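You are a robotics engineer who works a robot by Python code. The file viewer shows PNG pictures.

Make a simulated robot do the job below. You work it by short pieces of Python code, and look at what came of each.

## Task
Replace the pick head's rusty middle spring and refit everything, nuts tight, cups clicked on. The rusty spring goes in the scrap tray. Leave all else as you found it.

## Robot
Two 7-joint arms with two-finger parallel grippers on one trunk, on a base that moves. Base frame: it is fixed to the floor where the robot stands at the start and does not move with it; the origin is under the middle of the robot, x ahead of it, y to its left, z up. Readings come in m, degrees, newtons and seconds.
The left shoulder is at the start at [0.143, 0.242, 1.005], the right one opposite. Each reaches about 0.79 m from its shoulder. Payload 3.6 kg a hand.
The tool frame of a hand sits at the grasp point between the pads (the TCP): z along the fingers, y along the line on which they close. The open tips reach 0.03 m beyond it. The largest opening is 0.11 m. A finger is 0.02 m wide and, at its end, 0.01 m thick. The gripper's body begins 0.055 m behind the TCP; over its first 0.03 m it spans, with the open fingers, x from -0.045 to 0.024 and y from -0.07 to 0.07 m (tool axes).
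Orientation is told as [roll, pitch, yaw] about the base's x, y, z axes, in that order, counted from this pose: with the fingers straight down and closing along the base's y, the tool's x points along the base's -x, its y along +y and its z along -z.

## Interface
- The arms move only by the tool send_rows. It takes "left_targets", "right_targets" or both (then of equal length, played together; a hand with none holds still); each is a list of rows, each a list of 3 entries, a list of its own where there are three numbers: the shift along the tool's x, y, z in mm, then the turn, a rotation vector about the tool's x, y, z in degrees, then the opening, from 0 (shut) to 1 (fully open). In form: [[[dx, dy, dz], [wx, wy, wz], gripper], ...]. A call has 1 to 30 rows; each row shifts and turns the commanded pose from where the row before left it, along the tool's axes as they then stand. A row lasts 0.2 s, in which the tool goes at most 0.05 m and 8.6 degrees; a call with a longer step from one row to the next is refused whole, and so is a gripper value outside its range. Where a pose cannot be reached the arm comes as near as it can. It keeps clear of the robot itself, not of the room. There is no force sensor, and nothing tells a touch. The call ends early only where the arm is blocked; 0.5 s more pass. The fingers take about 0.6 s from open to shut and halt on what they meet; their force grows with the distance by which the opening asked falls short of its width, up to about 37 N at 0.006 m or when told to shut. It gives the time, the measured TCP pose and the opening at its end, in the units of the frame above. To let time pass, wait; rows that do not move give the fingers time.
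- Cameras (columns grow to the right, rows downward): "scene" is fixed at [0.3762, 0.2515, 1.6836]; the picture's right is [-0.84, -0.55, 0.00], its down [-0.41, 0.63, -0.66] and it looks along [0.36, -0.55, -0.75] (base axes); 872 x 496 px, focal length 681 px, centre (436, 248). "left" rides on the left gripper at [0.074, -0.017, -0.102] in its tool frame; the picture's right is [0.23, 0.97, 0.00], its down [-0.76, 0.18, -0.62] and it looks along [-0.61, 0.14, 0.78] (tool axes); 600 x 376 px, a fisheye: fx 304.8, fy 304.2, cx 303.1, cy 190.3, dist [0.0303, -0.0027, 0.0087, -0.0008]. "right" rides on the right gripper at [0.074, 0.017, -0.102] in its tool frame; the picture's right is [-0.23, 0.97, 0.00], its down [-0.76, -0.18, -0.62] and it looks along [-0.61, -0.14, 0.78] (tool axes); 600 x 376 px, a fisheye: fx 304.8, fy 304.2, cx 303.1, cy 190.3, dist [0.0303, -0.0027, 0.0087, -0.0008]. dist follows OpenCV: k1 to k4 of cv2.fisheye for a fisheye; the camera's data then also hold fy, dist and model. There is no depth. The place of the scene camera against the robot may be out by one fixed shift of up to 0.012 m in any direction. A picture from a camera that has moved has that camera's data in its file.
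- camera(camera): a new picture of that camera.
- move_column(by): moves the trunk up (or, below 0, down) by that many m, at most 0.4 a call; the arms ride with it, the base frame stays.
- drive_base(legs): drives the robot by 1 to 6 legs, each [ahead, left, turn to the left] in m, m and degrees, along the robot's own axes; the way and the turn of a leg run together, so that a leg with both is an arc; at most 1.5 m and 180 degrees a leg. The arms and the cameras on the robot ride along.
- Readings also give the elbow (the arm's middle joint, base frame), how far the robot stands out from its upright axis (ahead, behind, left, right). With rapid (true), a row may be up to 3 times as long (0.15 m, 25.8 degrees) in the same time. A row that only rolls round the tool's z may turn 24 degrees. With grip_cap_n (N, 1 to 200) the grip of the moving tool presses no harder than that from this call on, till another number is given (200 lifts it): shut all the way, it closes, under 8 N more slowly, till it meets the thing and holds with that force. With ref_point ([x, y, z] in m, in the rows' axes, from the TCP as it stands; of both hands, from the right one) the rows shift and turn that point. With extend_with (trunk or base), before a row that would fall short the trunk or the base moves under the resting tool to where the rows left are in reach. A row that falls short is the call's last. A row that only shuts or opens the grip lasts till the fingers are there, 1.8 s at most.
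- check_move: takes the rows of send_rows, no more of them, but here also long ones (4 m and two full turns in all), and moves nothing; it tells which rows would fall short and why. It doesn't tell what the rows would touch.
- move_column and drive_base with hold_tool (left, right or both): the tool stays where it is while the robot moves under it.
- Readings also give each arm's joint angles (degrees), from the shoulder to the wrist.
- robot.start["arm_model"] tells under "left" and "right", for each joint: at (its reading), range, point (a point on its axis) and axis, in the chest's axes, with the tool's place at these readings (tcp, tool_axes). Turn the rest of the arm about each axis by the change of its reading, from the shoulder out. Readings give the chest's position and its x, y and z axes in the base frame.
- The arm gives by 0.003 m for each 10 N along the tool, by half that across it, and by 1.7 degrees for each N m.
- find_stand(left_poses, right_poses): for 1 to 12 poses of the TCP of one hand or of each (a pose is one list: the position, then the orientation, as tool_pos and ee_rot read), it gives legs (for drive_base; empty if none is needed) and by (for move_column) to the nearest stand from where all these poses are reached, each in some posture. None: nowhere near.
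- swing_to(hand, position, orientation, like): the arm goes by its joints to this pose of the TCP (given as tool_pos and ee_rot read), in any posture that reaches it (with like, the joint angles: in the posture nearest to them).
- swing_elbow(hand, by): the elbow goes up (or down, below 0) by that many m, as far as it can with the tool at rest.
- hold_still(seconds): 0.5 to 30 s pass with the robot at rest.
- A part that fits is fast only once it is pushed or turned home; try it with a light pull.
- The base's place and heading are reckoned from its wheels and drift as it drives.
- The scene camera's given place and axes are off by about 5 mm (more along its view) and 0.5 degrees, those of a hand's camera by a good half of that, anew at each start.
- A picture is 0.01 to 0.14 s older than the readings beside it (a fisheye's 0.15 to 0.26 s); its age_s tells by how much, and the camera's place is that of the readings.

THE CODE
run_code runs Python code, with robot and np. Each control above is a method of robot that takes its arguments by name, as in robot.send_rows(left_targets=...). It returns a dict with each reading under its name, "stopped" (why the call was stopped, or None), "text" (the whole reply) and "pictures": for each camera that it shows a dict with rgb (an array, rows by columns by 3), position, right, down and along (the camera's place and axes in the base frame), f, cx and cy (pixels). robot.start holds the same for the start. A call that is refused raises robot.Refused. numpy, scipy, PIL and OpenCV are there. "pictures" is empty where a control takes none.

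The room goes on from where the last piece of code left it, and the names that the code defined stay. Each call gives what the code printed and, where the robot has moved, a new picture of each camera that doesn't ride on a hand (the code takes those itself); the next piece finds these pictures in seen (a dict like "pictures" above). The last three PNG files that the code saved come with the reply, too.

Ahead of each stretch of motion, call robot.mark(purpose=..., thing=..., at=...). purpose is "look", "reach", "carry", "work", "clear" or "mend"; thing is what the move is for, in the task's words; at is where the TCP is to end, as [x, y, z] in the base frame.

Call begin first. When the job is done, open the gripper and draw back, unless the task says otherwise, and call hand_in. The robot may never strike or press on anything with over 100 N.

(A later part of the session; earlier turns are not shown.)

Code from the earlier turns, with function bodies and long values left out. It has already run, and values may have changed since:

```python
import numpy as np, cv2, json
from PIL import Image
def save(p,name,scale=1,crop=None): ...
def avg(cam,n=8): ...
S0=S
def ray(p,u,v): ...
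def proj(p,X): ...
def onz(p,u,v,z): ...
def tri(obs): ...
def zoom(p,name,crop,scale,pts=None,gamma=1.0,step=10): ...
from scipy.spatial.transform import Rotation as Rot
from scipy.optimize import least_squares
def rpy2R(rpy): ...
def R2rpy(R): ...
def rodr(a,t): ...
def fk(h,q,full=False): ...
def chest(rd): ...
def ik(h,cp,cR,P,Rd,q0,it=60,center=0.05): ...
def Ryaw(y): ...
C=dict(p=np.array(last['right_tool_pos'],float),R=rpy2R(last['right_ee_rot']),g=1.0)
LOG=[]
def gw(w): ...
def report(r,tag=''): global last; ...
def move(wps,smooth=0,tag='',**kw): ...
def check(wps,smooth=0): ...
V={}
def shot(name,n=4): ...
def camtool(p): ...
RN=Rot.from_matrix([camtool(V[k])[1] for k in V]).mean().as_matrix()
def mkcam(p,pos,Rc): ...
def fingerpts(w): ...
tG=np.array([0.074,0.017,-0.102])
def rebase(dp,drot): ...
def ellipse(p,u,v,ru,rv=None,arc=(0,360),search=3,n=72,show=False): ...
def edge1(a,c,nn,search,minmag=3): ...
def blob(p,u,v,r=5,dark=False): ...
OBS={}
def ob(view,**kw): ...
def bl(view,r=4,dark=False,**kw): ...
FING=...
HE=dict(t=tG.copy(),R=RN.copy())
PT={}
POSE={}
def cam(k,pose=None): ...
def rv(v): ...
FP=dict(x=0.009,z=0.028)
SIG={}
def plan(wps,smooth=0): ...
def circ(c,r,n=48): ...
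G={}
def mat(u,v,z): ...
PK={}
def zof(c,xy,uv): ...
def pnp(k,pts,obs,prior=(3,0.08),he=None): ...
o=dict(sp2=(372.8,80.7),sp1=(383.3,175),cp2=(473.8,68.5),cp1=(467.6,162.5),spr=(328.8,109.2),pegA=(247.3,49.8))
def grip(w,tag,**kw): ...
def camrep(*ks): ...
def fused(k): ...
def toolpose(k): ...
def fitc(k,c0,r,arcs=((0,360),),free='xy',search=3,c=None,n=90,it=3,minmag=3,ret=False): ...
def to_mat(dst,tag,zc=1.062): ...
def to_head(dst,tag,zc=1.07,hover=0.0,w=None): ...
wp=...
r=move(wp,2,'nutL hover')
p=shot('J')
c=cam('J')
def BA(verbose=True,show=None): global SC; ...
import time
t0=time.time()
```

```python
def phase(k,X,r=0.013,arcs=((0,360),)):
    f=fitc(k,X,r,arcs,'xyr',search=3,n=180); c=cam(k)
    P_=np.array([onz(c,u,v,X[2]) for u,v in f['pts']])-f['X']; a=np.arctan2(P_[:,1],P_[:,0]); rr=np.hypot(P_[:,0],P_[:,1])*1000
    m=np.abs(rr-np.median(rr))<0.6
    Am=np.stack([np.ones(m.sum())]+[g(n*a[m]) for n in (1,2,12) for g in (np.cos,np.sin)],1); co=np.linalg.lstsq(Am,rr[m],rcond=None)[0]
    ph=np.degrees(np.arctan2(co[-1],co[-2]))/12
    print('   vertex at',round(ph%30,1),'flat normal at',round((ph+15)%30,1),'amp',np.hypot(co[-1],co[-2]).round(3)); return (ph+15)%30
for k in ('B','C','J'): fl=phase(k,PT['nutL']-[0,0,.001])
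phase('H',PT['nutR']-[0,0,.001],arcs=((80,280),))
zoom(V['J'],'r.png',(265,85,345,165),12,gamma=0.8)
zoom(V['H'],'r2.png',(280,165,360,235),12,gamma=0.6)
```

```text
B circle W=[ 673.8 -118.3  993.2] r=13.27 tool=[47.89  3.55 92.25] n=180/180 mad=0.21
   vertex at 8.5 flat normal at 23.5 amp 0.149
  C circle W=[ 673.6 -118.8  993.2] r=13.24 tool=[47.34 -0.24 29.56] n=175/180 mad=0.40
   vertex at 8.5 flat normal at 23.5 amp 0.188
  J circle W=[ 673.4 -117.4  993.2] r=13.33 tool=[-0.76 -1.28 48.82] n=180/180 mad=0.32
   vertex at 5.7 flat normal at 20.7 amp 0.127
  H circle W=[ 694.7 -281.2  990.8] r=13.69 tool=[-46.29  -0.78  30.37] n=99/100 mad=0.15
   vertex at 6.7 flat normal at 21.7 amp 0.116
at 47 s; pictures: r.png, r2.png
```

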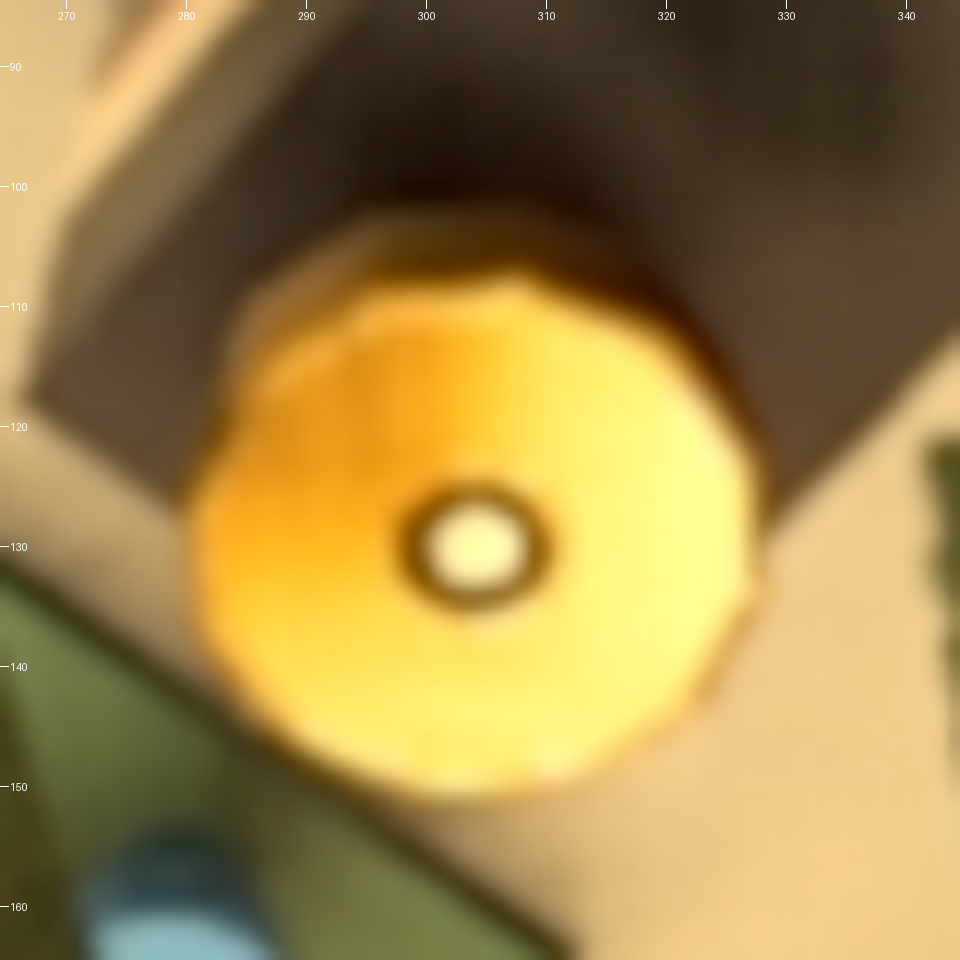

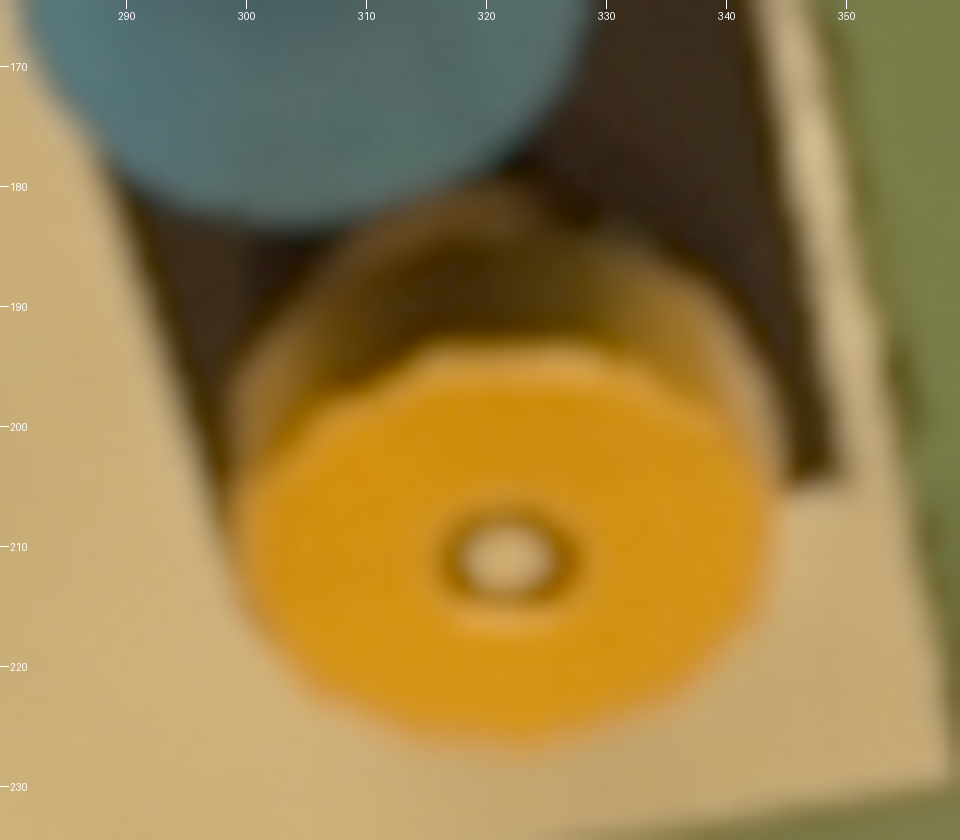

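```python
def yaw_now(): return R2rpy(C['R'])[2]
G['nutL']=np.array([0.6730,-0.1177,1.0115])
wp=[dict(p=G['nutL'],roll=97,n=13),dict(n=1)]
r=move(wp,1,'nutL pre'); print(yaw_now())
p=shot('K'); f=fitc('K',PT['nutL']-[0,0,.001],0.0132,((80,280),),'xyr',search=4)
d=grip(0.016,'nutL grip'); p=shot('K2'); camrep('K','K2')
zoom(V['K'],'r.png',(200,0,420,230),5,f['uv'],gamma=0.7); zoom(p,'r2.png',(200,0,420,230),5,gamma=0.7)
check([dict(roll=-330,vr=22)])
```

```text
[20] nutL pre t=49.9 cmd=[ 673.  -117.7 1011.5] meas-cmd=[1.1 1.7 0.4] drot=[-0.28 -0.04  0.1 ] w=0.0382 q=[  80   77  -86  125 -130  101  165] stop=None
52.10000000000002
  K circle W=[ 673.3 -117.2  993.2] r=13.49 tool=[ 1.39  0.16 17.79] n=50/50 mad=0.19
[21] nutL grip t=50.9 cmd=[ 673.  -117.7 1011.5] meas-cmd=[1.3 1.4 0.7] drot=[-0.3   0.11  0.1 ] w=0.026 q=[  80   77  -86  125 -130  101  165] stop=None
   shift in tool axes mm [ 0.11 -0.34 -0.3 ] cam [-0.09 -0.44 -0.3 ]
K cam [ 2.5  0.4 -1.6] [-0.29 -0.    0.15] meas [1.1 1.7 0.4] [-0.28 -0.04  0.1 ] fk [0.9 1.9 0.7] [-0.18 -0.08  0.09] 0.169
K2 cam [ 2.8  0.2 -1.4] [-0.31  0.05  0.16] meas [1.3 1.4 0.7] [-0.3   0.11  0.1 ] fk [1.1 1.3 0.7] [-0.24 -0.02  0.04] 0.169
15 every row is in reach
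at 51 s; pictures: scene, r.png, r2.png
```

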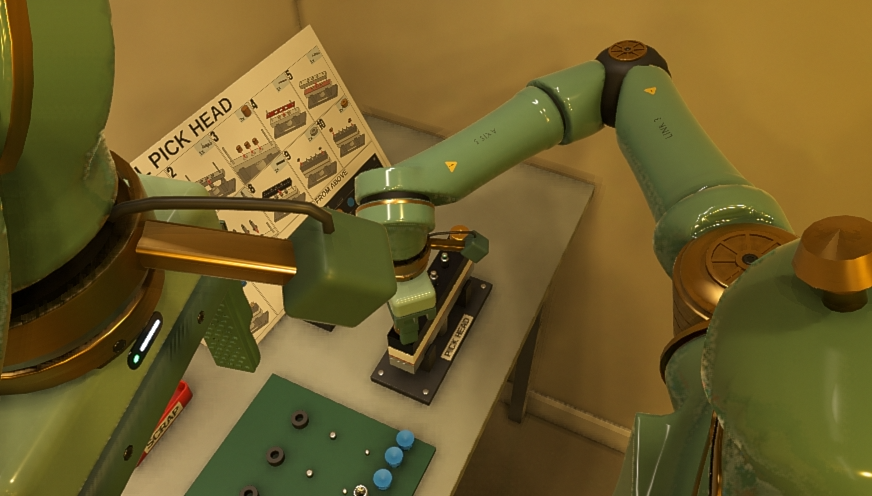

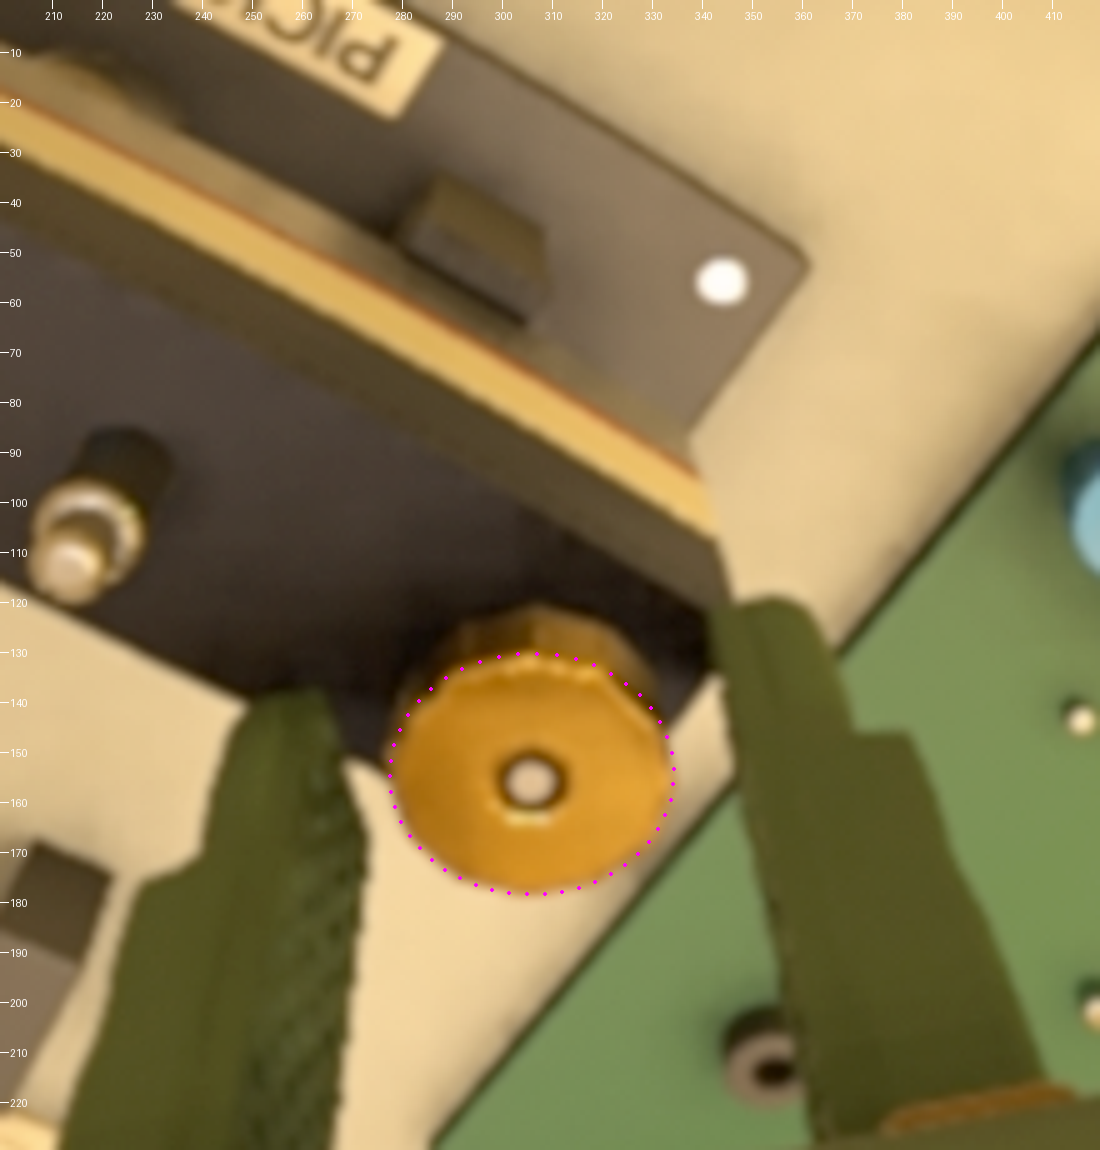

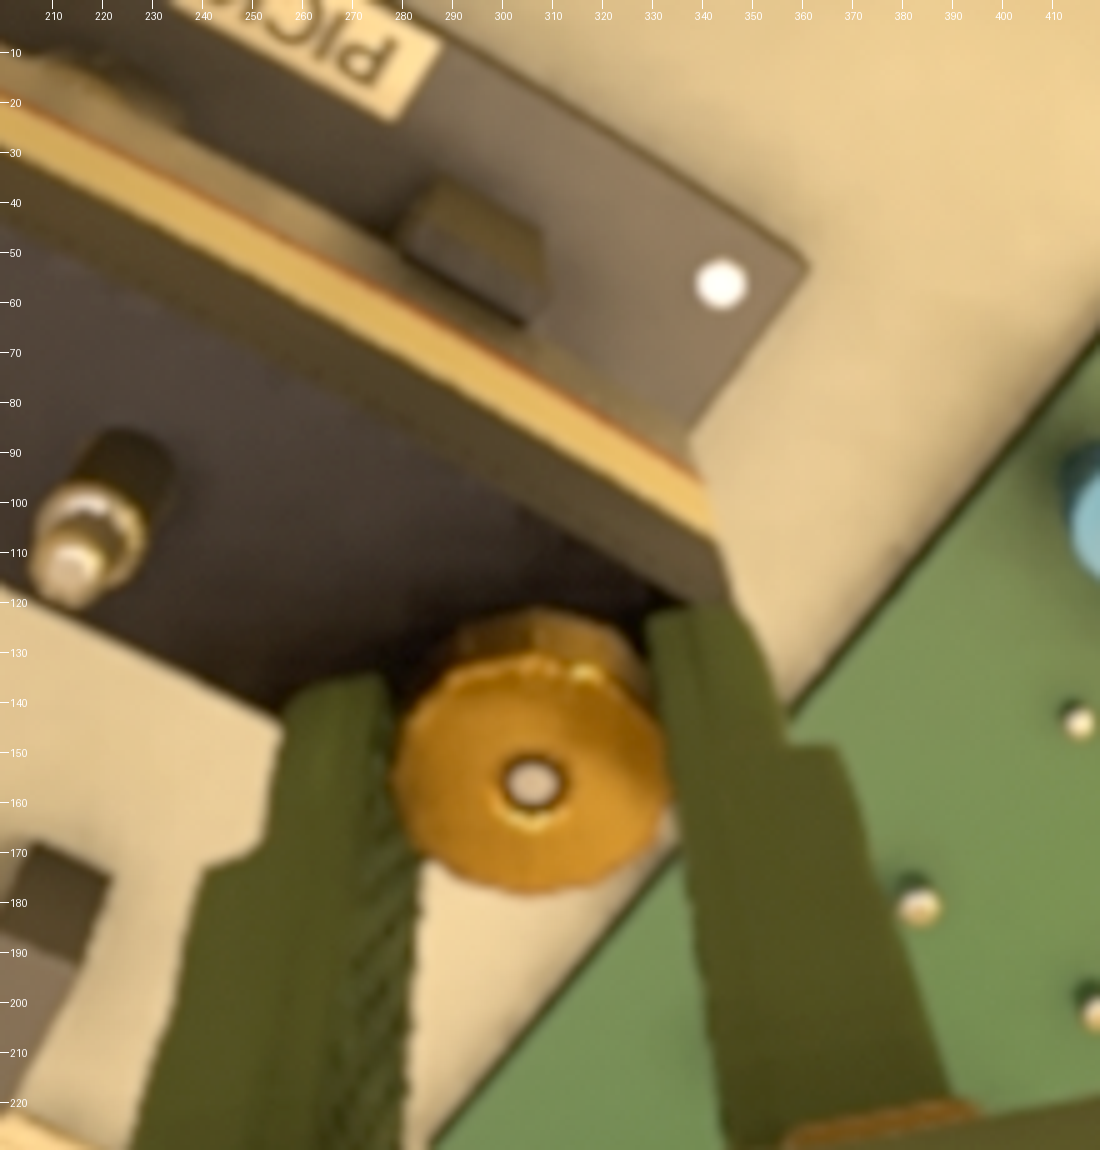

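```python
def turn(steps,ecc=(0,0),tag='turn',tail=1,dry=False,**kw):
    e=np.array([ecc[0],ecc[1],0.])/1000
    rows=[[[0,0,0],[0,0,float(s)],round(C['g'],5)] for s in steps]+[[[0,0,0],[0,0,0],round(C['g'],5)]]*tail
    if np.any(e): kw['ref_point']=[float(x) for x in e]
    if dry: print(robot.check_move(right_targets=rows,**kw)['text']); return
    r=robot.send_rows(right_targets=rows,**kw)
    piv=C['p']+C['R']@e; C['R']=C['R']@rv(np.radians([0,0,sum(steps)])); C['p']=piv-C['R']@e
    if r['stopped']: print(r['text'])
    report(r,tag); return r
robot.mark(purpose='work',thing='left nut',at=list(G['nutL']))
try:
    turn([-4,-8,-16,-22,-22,-22,-22,-22,-22,-20],ecc=(1.2,0),tag='nutL turn 180',tail=2)
    p=shot('K3'); camrep('K3'); zoom(p,'r.png',(200,0,420,230),5,gamma=0.7)
except robot.Refused as e: print('refused',e)
```

```text
[22] nutL turn 180 t=53.4 cmd=[ 671.5 -119.6 1011.5] meas-cmd=[1.1 0.6 0.4] drot=[-0.  -0.   0.3] w=0.026 q=[  92   78  -98  125 -127   97  -13] stop=None
K3 cam [ 2.4 -0.3  0.7] [ 0.08 -0.07  0.26] meas [1.1 0.6 0.4] [-0.  -0.   0.3] fk [1.1 0.8 1.2] [ 0.13 -0.09  0.3 ] 0.168
at 53 s; pictures: scene, r.png
```

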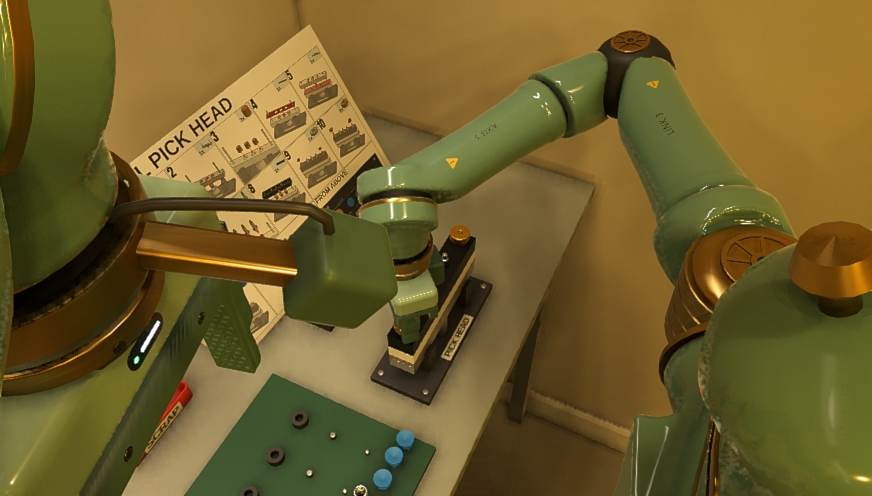

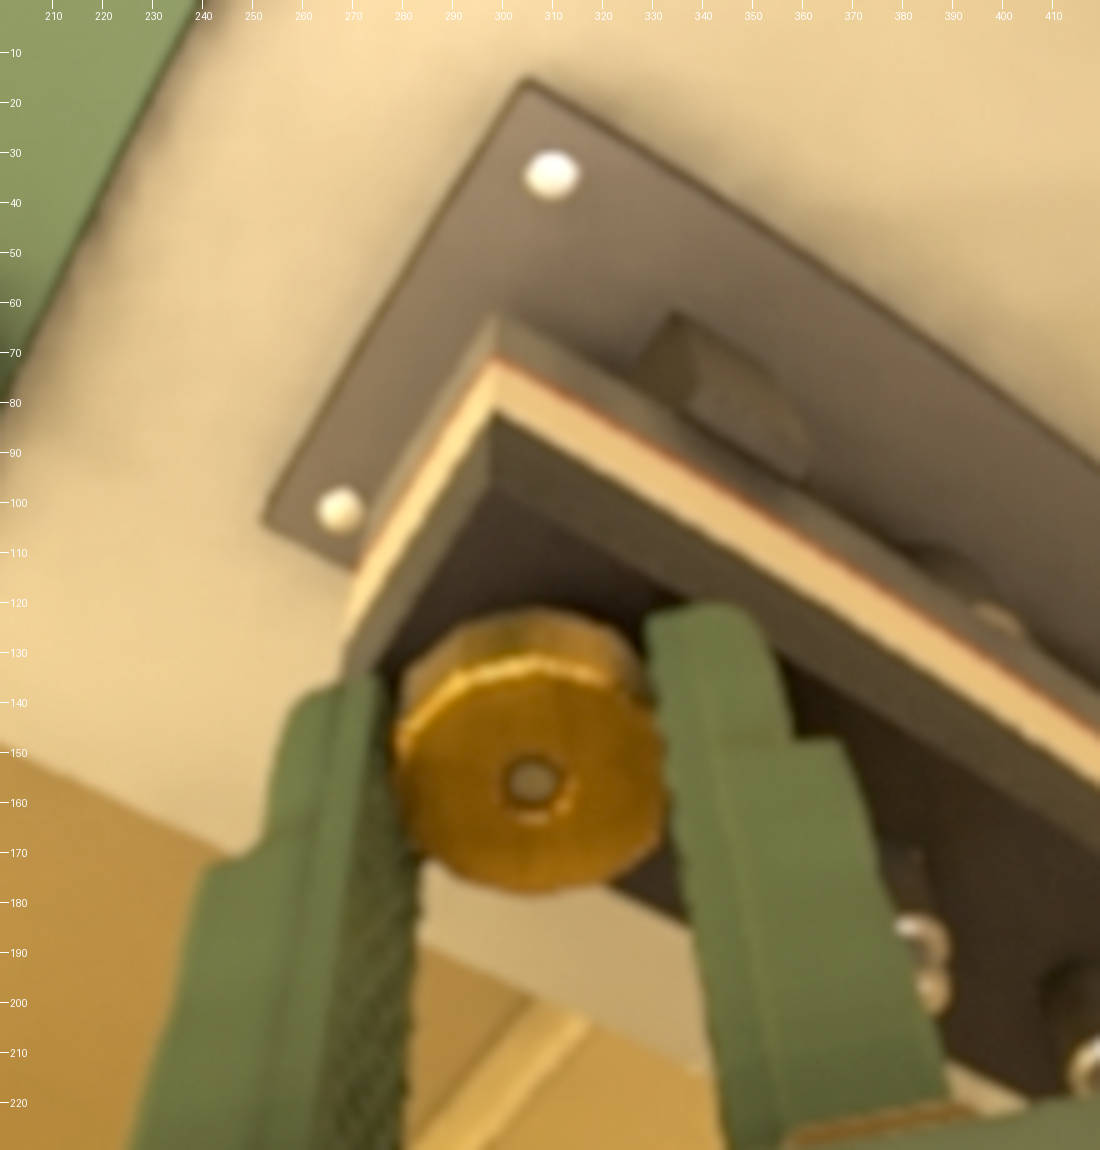

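```python
turn([-18,-22,-22,-22,-22,-22,-22],ecc=(1.2,0),tag='nutL turn 330',tail=2)
p=shot('K4'); camrep('K4'); zoom(p,'r.png',(200,0,420,230),5,gamma=0.7)
ims=[zoom(V[k],'t.png',(286,140,326,172),12,gamma=0.8) for k in ('K2','K3','K4')]
def hcat(ims,name):
    W=sum(i.width for i in ims); o=Image.new('RGB',(W,max(i.height for i in ims))); x=0
    for i in ims: o.paste(i,(x,0)); x+=i.width
    o.save(name)
hcat(ims,'t.png'); save(V['K2'],'k2.png',2)
```

```text
[23] nutL turn 330 t=55.3 cmd=[ 673.4 -118.2 1011.5] meas-cmd=[1.5 0.7 0.6] drot=[ 0.04 -0.09  0.3 ] w=0.026 q=[ 105   76 -112  125 -124   94 -162] stop=None
K4 cam [2.3 0.9 0.7] [0.  0.1 0.3] meas [1.5 0.7 0.6] [ 0.04 -0.09  0.3 ] fk [1.8 0.1 2. ] [ 0.05 -0.02  0.4 ] 0.168
at 55 s; pictures: scene, r.png, t.png, k2.png
```

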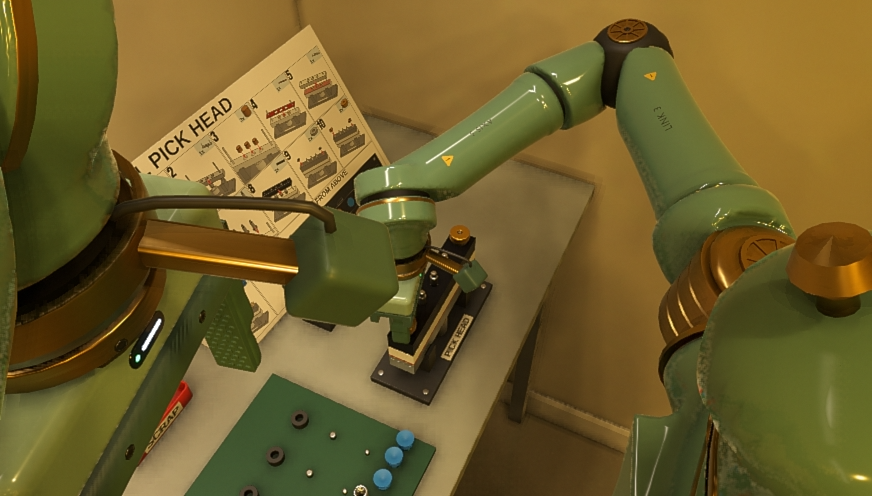

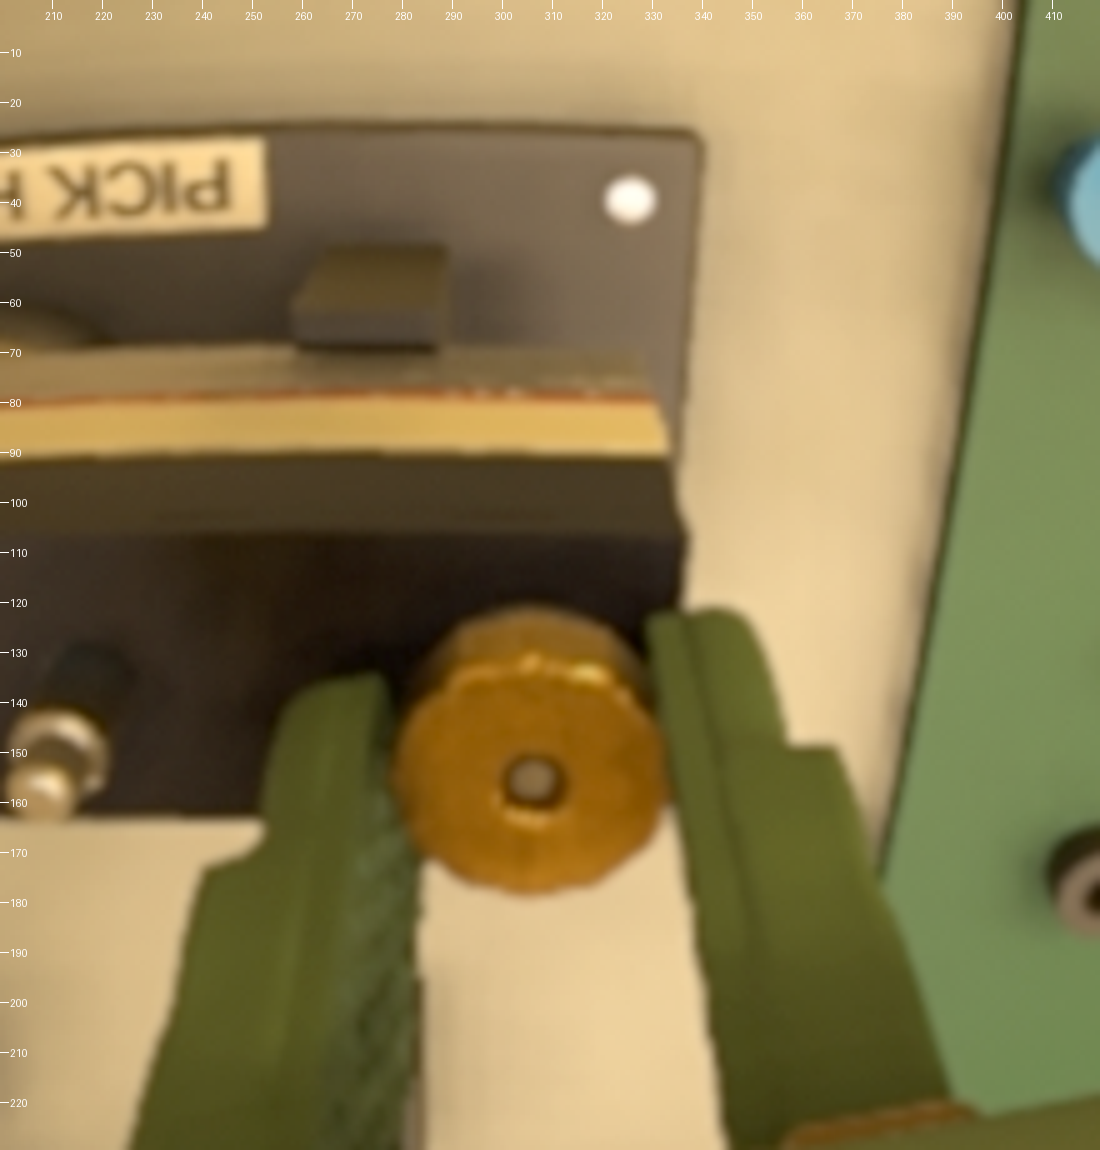

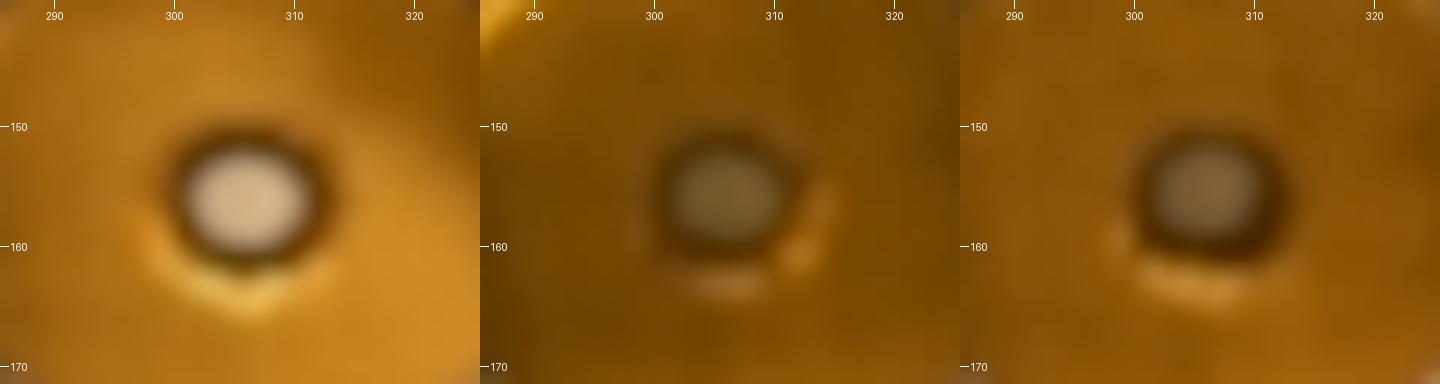

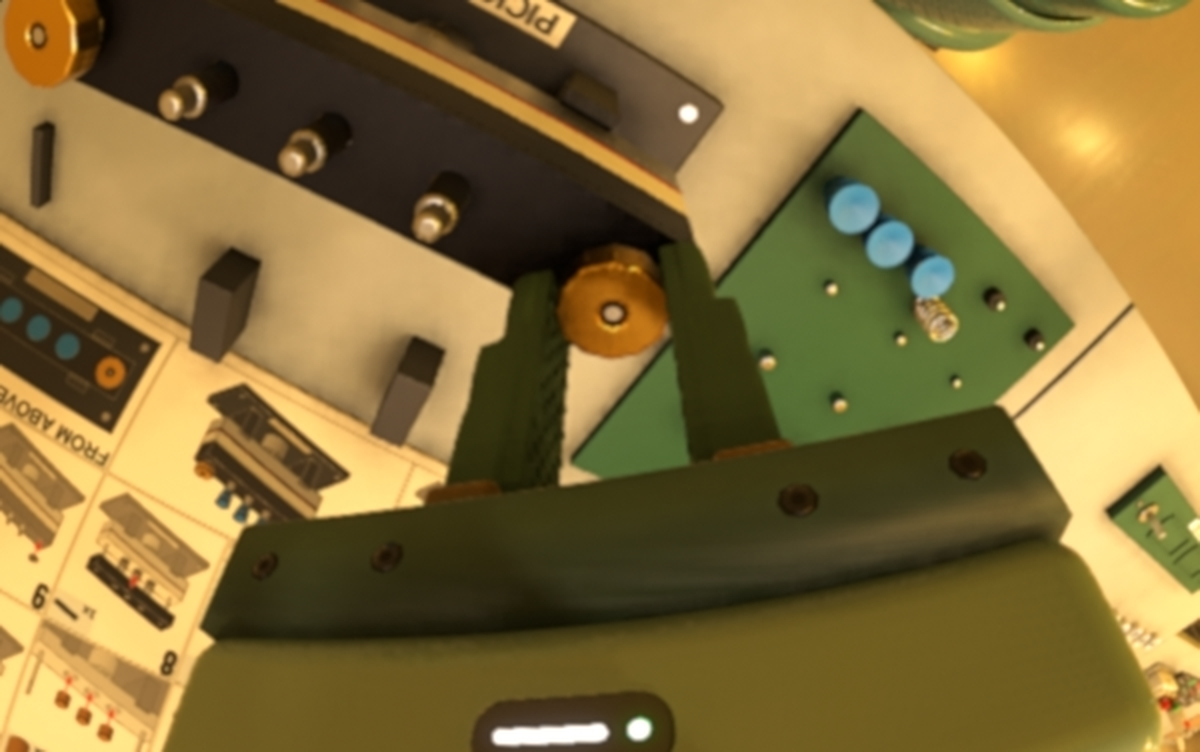

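```python
NUT=dict(L=dict(axis=(C['p']+C['R']@np.array([0.0012,0,0])),n=1))
STROKE=[12]+[23.5]*13+[12.5]
assert abs(sum(STROKE)-330)<1e-9
def regrip(dst,sign,wopen=0.035,tag='regrip',steps=STROKE,pic=None):
    g=round(gw(wopen),5); d=C['R'].T@(dst-C['p'])*1000
    rows=[[[0,0,0],[0,0,0],g],[[round(float(x),4) for x in d],[0,0,sign*8.0],g]]
    st=[steps[0]-8+0.0]+list(steps[1:]); st=[(sum(st))/ (len(st)-1)]*(len(st)-1) if sum(st)/(len(st)-1)<=24 else st
    rows+=[[[0,0,0],[0,0,float(sign*s)],g] for s in st]+[[[0,0,0],[0,0,0],g]]
    r=robot.send_rows(right_targets=rows)
    C['R']=C['R']@rv(np.radians([0,0,sign*sum(steps)])); C['p']=dst.copy(); C['g']=g
    if r['stopped']: print(r['text'])
    report(r,tag)
    return r
def loosen(side,pic=True):
    N=NUT[side]; dst=N['axis']+[0,0,0.000917*N['n']]
    r=regrip(dst,+1,tag=f"{side}{N['n']} rewind")
    if r['stopped']: return False
    grip(0.016,'grip'); shot(f"{side}{N['n']}a",3)
    r=turn([-s for s in STROKE],tag=f"{side}{N['n']} stroke"); shot(f"{side}{N['n']}b",3); N['n']+=1
    return not r['stopped']
for i in range(2):
    if not loosen('L'): break
hcat([zoom(V[k],'t.png',(265,75,350,185),6,gamma=0.7) for k in ('K2','L1a','L2a')],'t.png')
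hcat([zoom(V[k],'t2.png',(265,75,350,185),6,gamma=0.7) for k in ('K4','L1b','L2b')],'t2.png')
```

```text
[24] L1 rewind t=59.2 cmd=[ 672.3 -118.6 1012.4] meas-cmd=[0.8 0.4 0.3] drot=[-0.18 -0.24 -0.3 ] w=0.0351 q=[  78   77  -84  125 -130  101  165] stop=None
[25] grip t=59.8 cmd=[ 672.3 -118.6 1012.4] meas-cmd=[0.7 0.1 0.3] drot=[-0.17 -0.38 -0.  ] w=0.0262 q=[  78   78  -84  125 -130  101  165] stop=None
   shift in tool axes mm [ 0.3  -0.11 -0.  ] cam [ 0.32 -0.25 -0.  ]
[26] L1 stroke t=63.3 cmd=[ 672.3 -118.6 1012.4] meas-cmd=[1.5 0.6 0.3] drot=[ 0.04 -0.09  0.2 ] w=0.0262 q=[ 104   77 -110  125 -124   94 -162] stop=None
[27] L2 rewind t=67.2 cmd=[ 672.3 -118.6 1013.3] meas-cmd=[ 0.7 -0.1 -0.5] drot=[-0.14 -0.02  0.1 ] w=0.0348 q=[  77   77  -82  125 -130  102  164] stop=None
[28] grip t=67.7 cmd=[ 672.3 -118.6 1013.3] meas-cmd=[ 1.1 -0.2 -0.5] drot=[-0.16  0.12  0.1 ] w=0.026 q=[  82   77  -87  125 -129  101  165] stop=None
   shift in tool axes mm [-0.17 -0.38 -0.  ] cam [-0.23 -0.46 -0.1 ]
[29] L2 stroke t=71.2 cmd=[ 672.3 -118.6 1013.3] meas-cmd=[1.4 1.3 0.4] drot=[ 0.13 -0.06  0.  ] w=0.026 q=[ 103   77 -110  125 -124   94 -161] stop=None
at 71 s; pictures: scene, t.png, t2.png
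```

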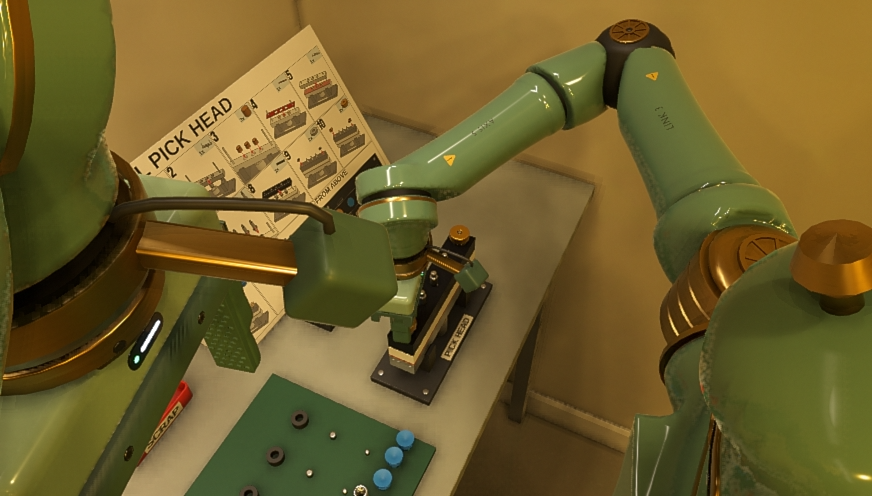

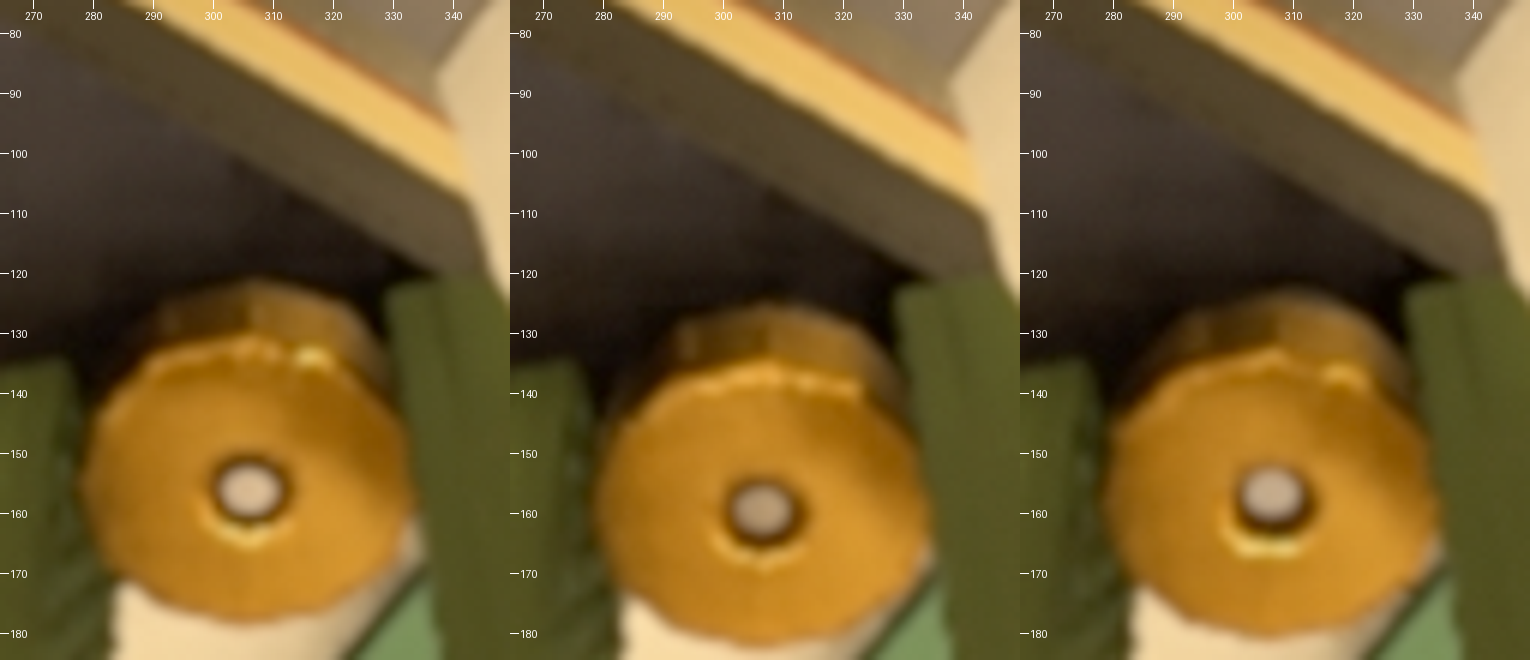

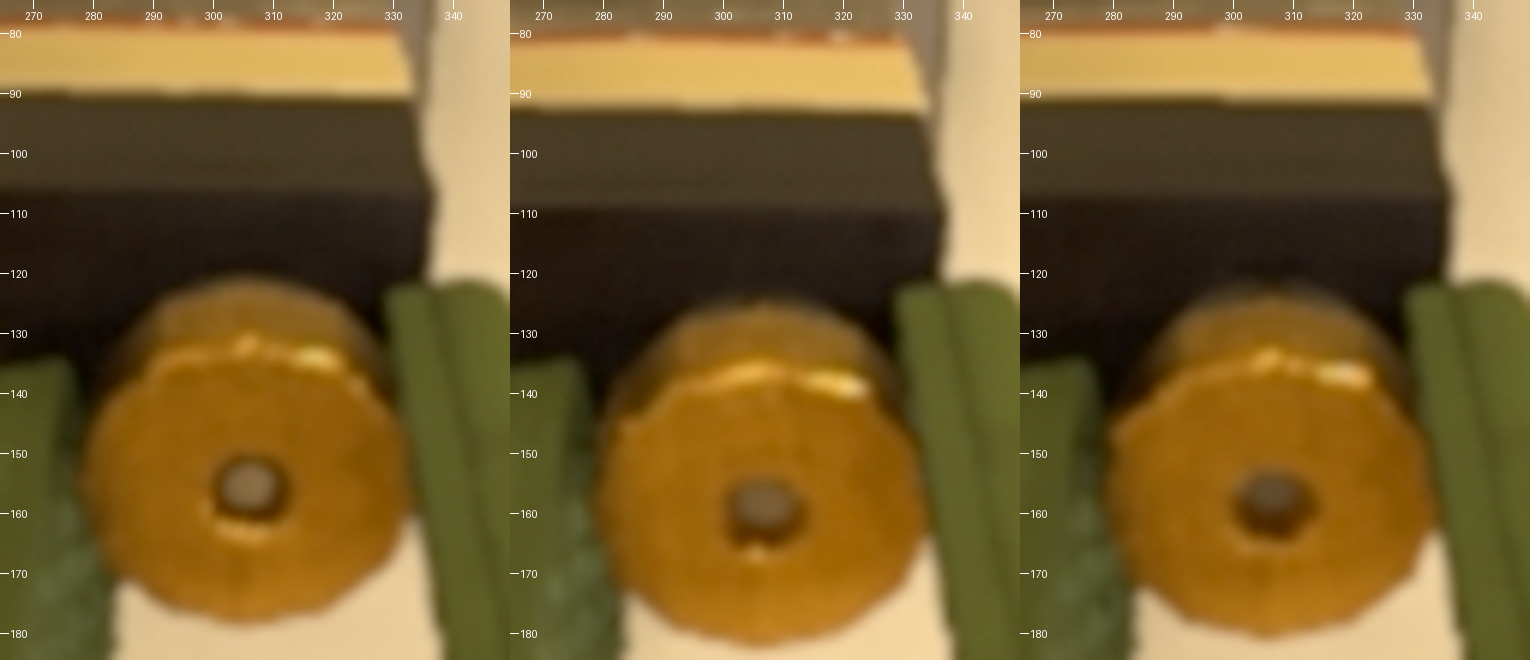

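```python
def gray(k):
    g=V[k]['rgb'].astype(np.float32).mean(2); g=np.log(g+12); return g
def track(k0,k1,uv0,uv1,hw=7,srch=5):
    a=gray(k0);b=gray(k1)
    if min(uv0[0],uv0[1],uv1[0]-srch,uv1[1]-srch)<hw+1 or max(uv0[0],uv1[0]+srch)>598-hw: return None
    T=cv2.getRectSubPix(a,(2*hw+1,2*hw+1),(float(uv0[0]),float(uv0[1])))
    S_=cv2.getRectSubPix(b,(2*(hw+srch)+1,)*2,(float(uv1[0]),float(uv1[1])))
    m=cv2.matchTemplate(S_,T,cv2.TM_CCOEFF_NORMED); j,i=np.unravel_index(m.argmax(),m.shape); uv=np.array(uv1,float)+[i-srch,j-srch]
    Tn=(T-T.mean())/T.std()
    for it in range(8):
        P_=cv2.getRectSubPix(b,(2*hw+3,2*hw+3),(float(uv[0]),float(uv[1]))); Q=P_[1:-1,1:-1]; sd=Q.std()
        gx=(P_[1:-1,2:]-P_[1:-1,:-2])/2/sd; gy=(P_[2:,1:-1]-P_[:-2,1:-1])/2/sd; Qn=(Q-Q.mean())/sd
        J=np.stack([gx.ravel(),gy.ravel(),np.ones(gx.size),Qn.ravel()],1); d=np.linalg.lstsq(J,(Tn-Qn).ravel(),rcond=None)[0][:2]; uv+=np.clip(d,-.7,.7)
    Hh=J[:,:2].T@J[:,:2]
    return uv,float((Tn*Qn).mean()),Hh/np.linalg.eigvalsh(Hh).max()
def relpose(k0,k1,feats,quiet=False,mincorr=0.9):
    c0=cam(k0); POSE.pop(k1,None); F=fused(k1); c1=cam(k1); X=[];U=[];Wt=[]
    for u,v,z in feats:
        P_=onz(c0,u,v,z); t=track(k0,k1,(u,v),proj(c1,P_))
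        if t is None or t[1]<mincorr: continue
        w,e=np.linalg.eigh(t[2]); w=np.where(w<0.08,0,w); X.append(P_);U.append(t[0]);Wt.append((e*np.sqrt(w)).T)
    X=np.array(X);U=np.array(U);Wt=np.array(Wt)
    def f(x):
        c=cam(k1,(F[0]+x[:3]/1000,rv(np.radians(x[3:]))@F[1]))
        return np.r_[np.einsum('nij,nj->ni',Wt,proj(c,X)-U).ravel()/0.15,x[:3]/1.5,x[3:]/0.15]
    s=least_squares(f,np.zeros(6),loss='soft_l1',f_scale=1.5); POSE[k1]=(F[0]+s.x[:3]/1000,rv(np.radians(s.x[3:]))@F[1])
    sd=np.sqrt(np.diag(np.linalg.inv(s.jac.T@s.jac))); l=LOG[V[k1]['log']]
    if not quiet: print(f"  {k1} vs {k0}: n={len(X)}/{len(feats)} rms={np.sqrt(np.mean((s.fun[:-6]*.15)**2)):.2f} T={np.round(POSE[k1][0]*1000,2)} T-cmd={np.round((POSE[k1][0]-l['cp'])*1000,2)} sd={sd[:3].round(2)}")
    return POSE[k1]
zoom(V['K4'],'r.png',(0,0,600,260),3,gamma=0.7,step=20)
zoom(V['K2'],'r2.png',(0,0,600,260),3,gamma=0.7,step=20)
```

```text
at 71 s; pictures: r.png, r2.png
```

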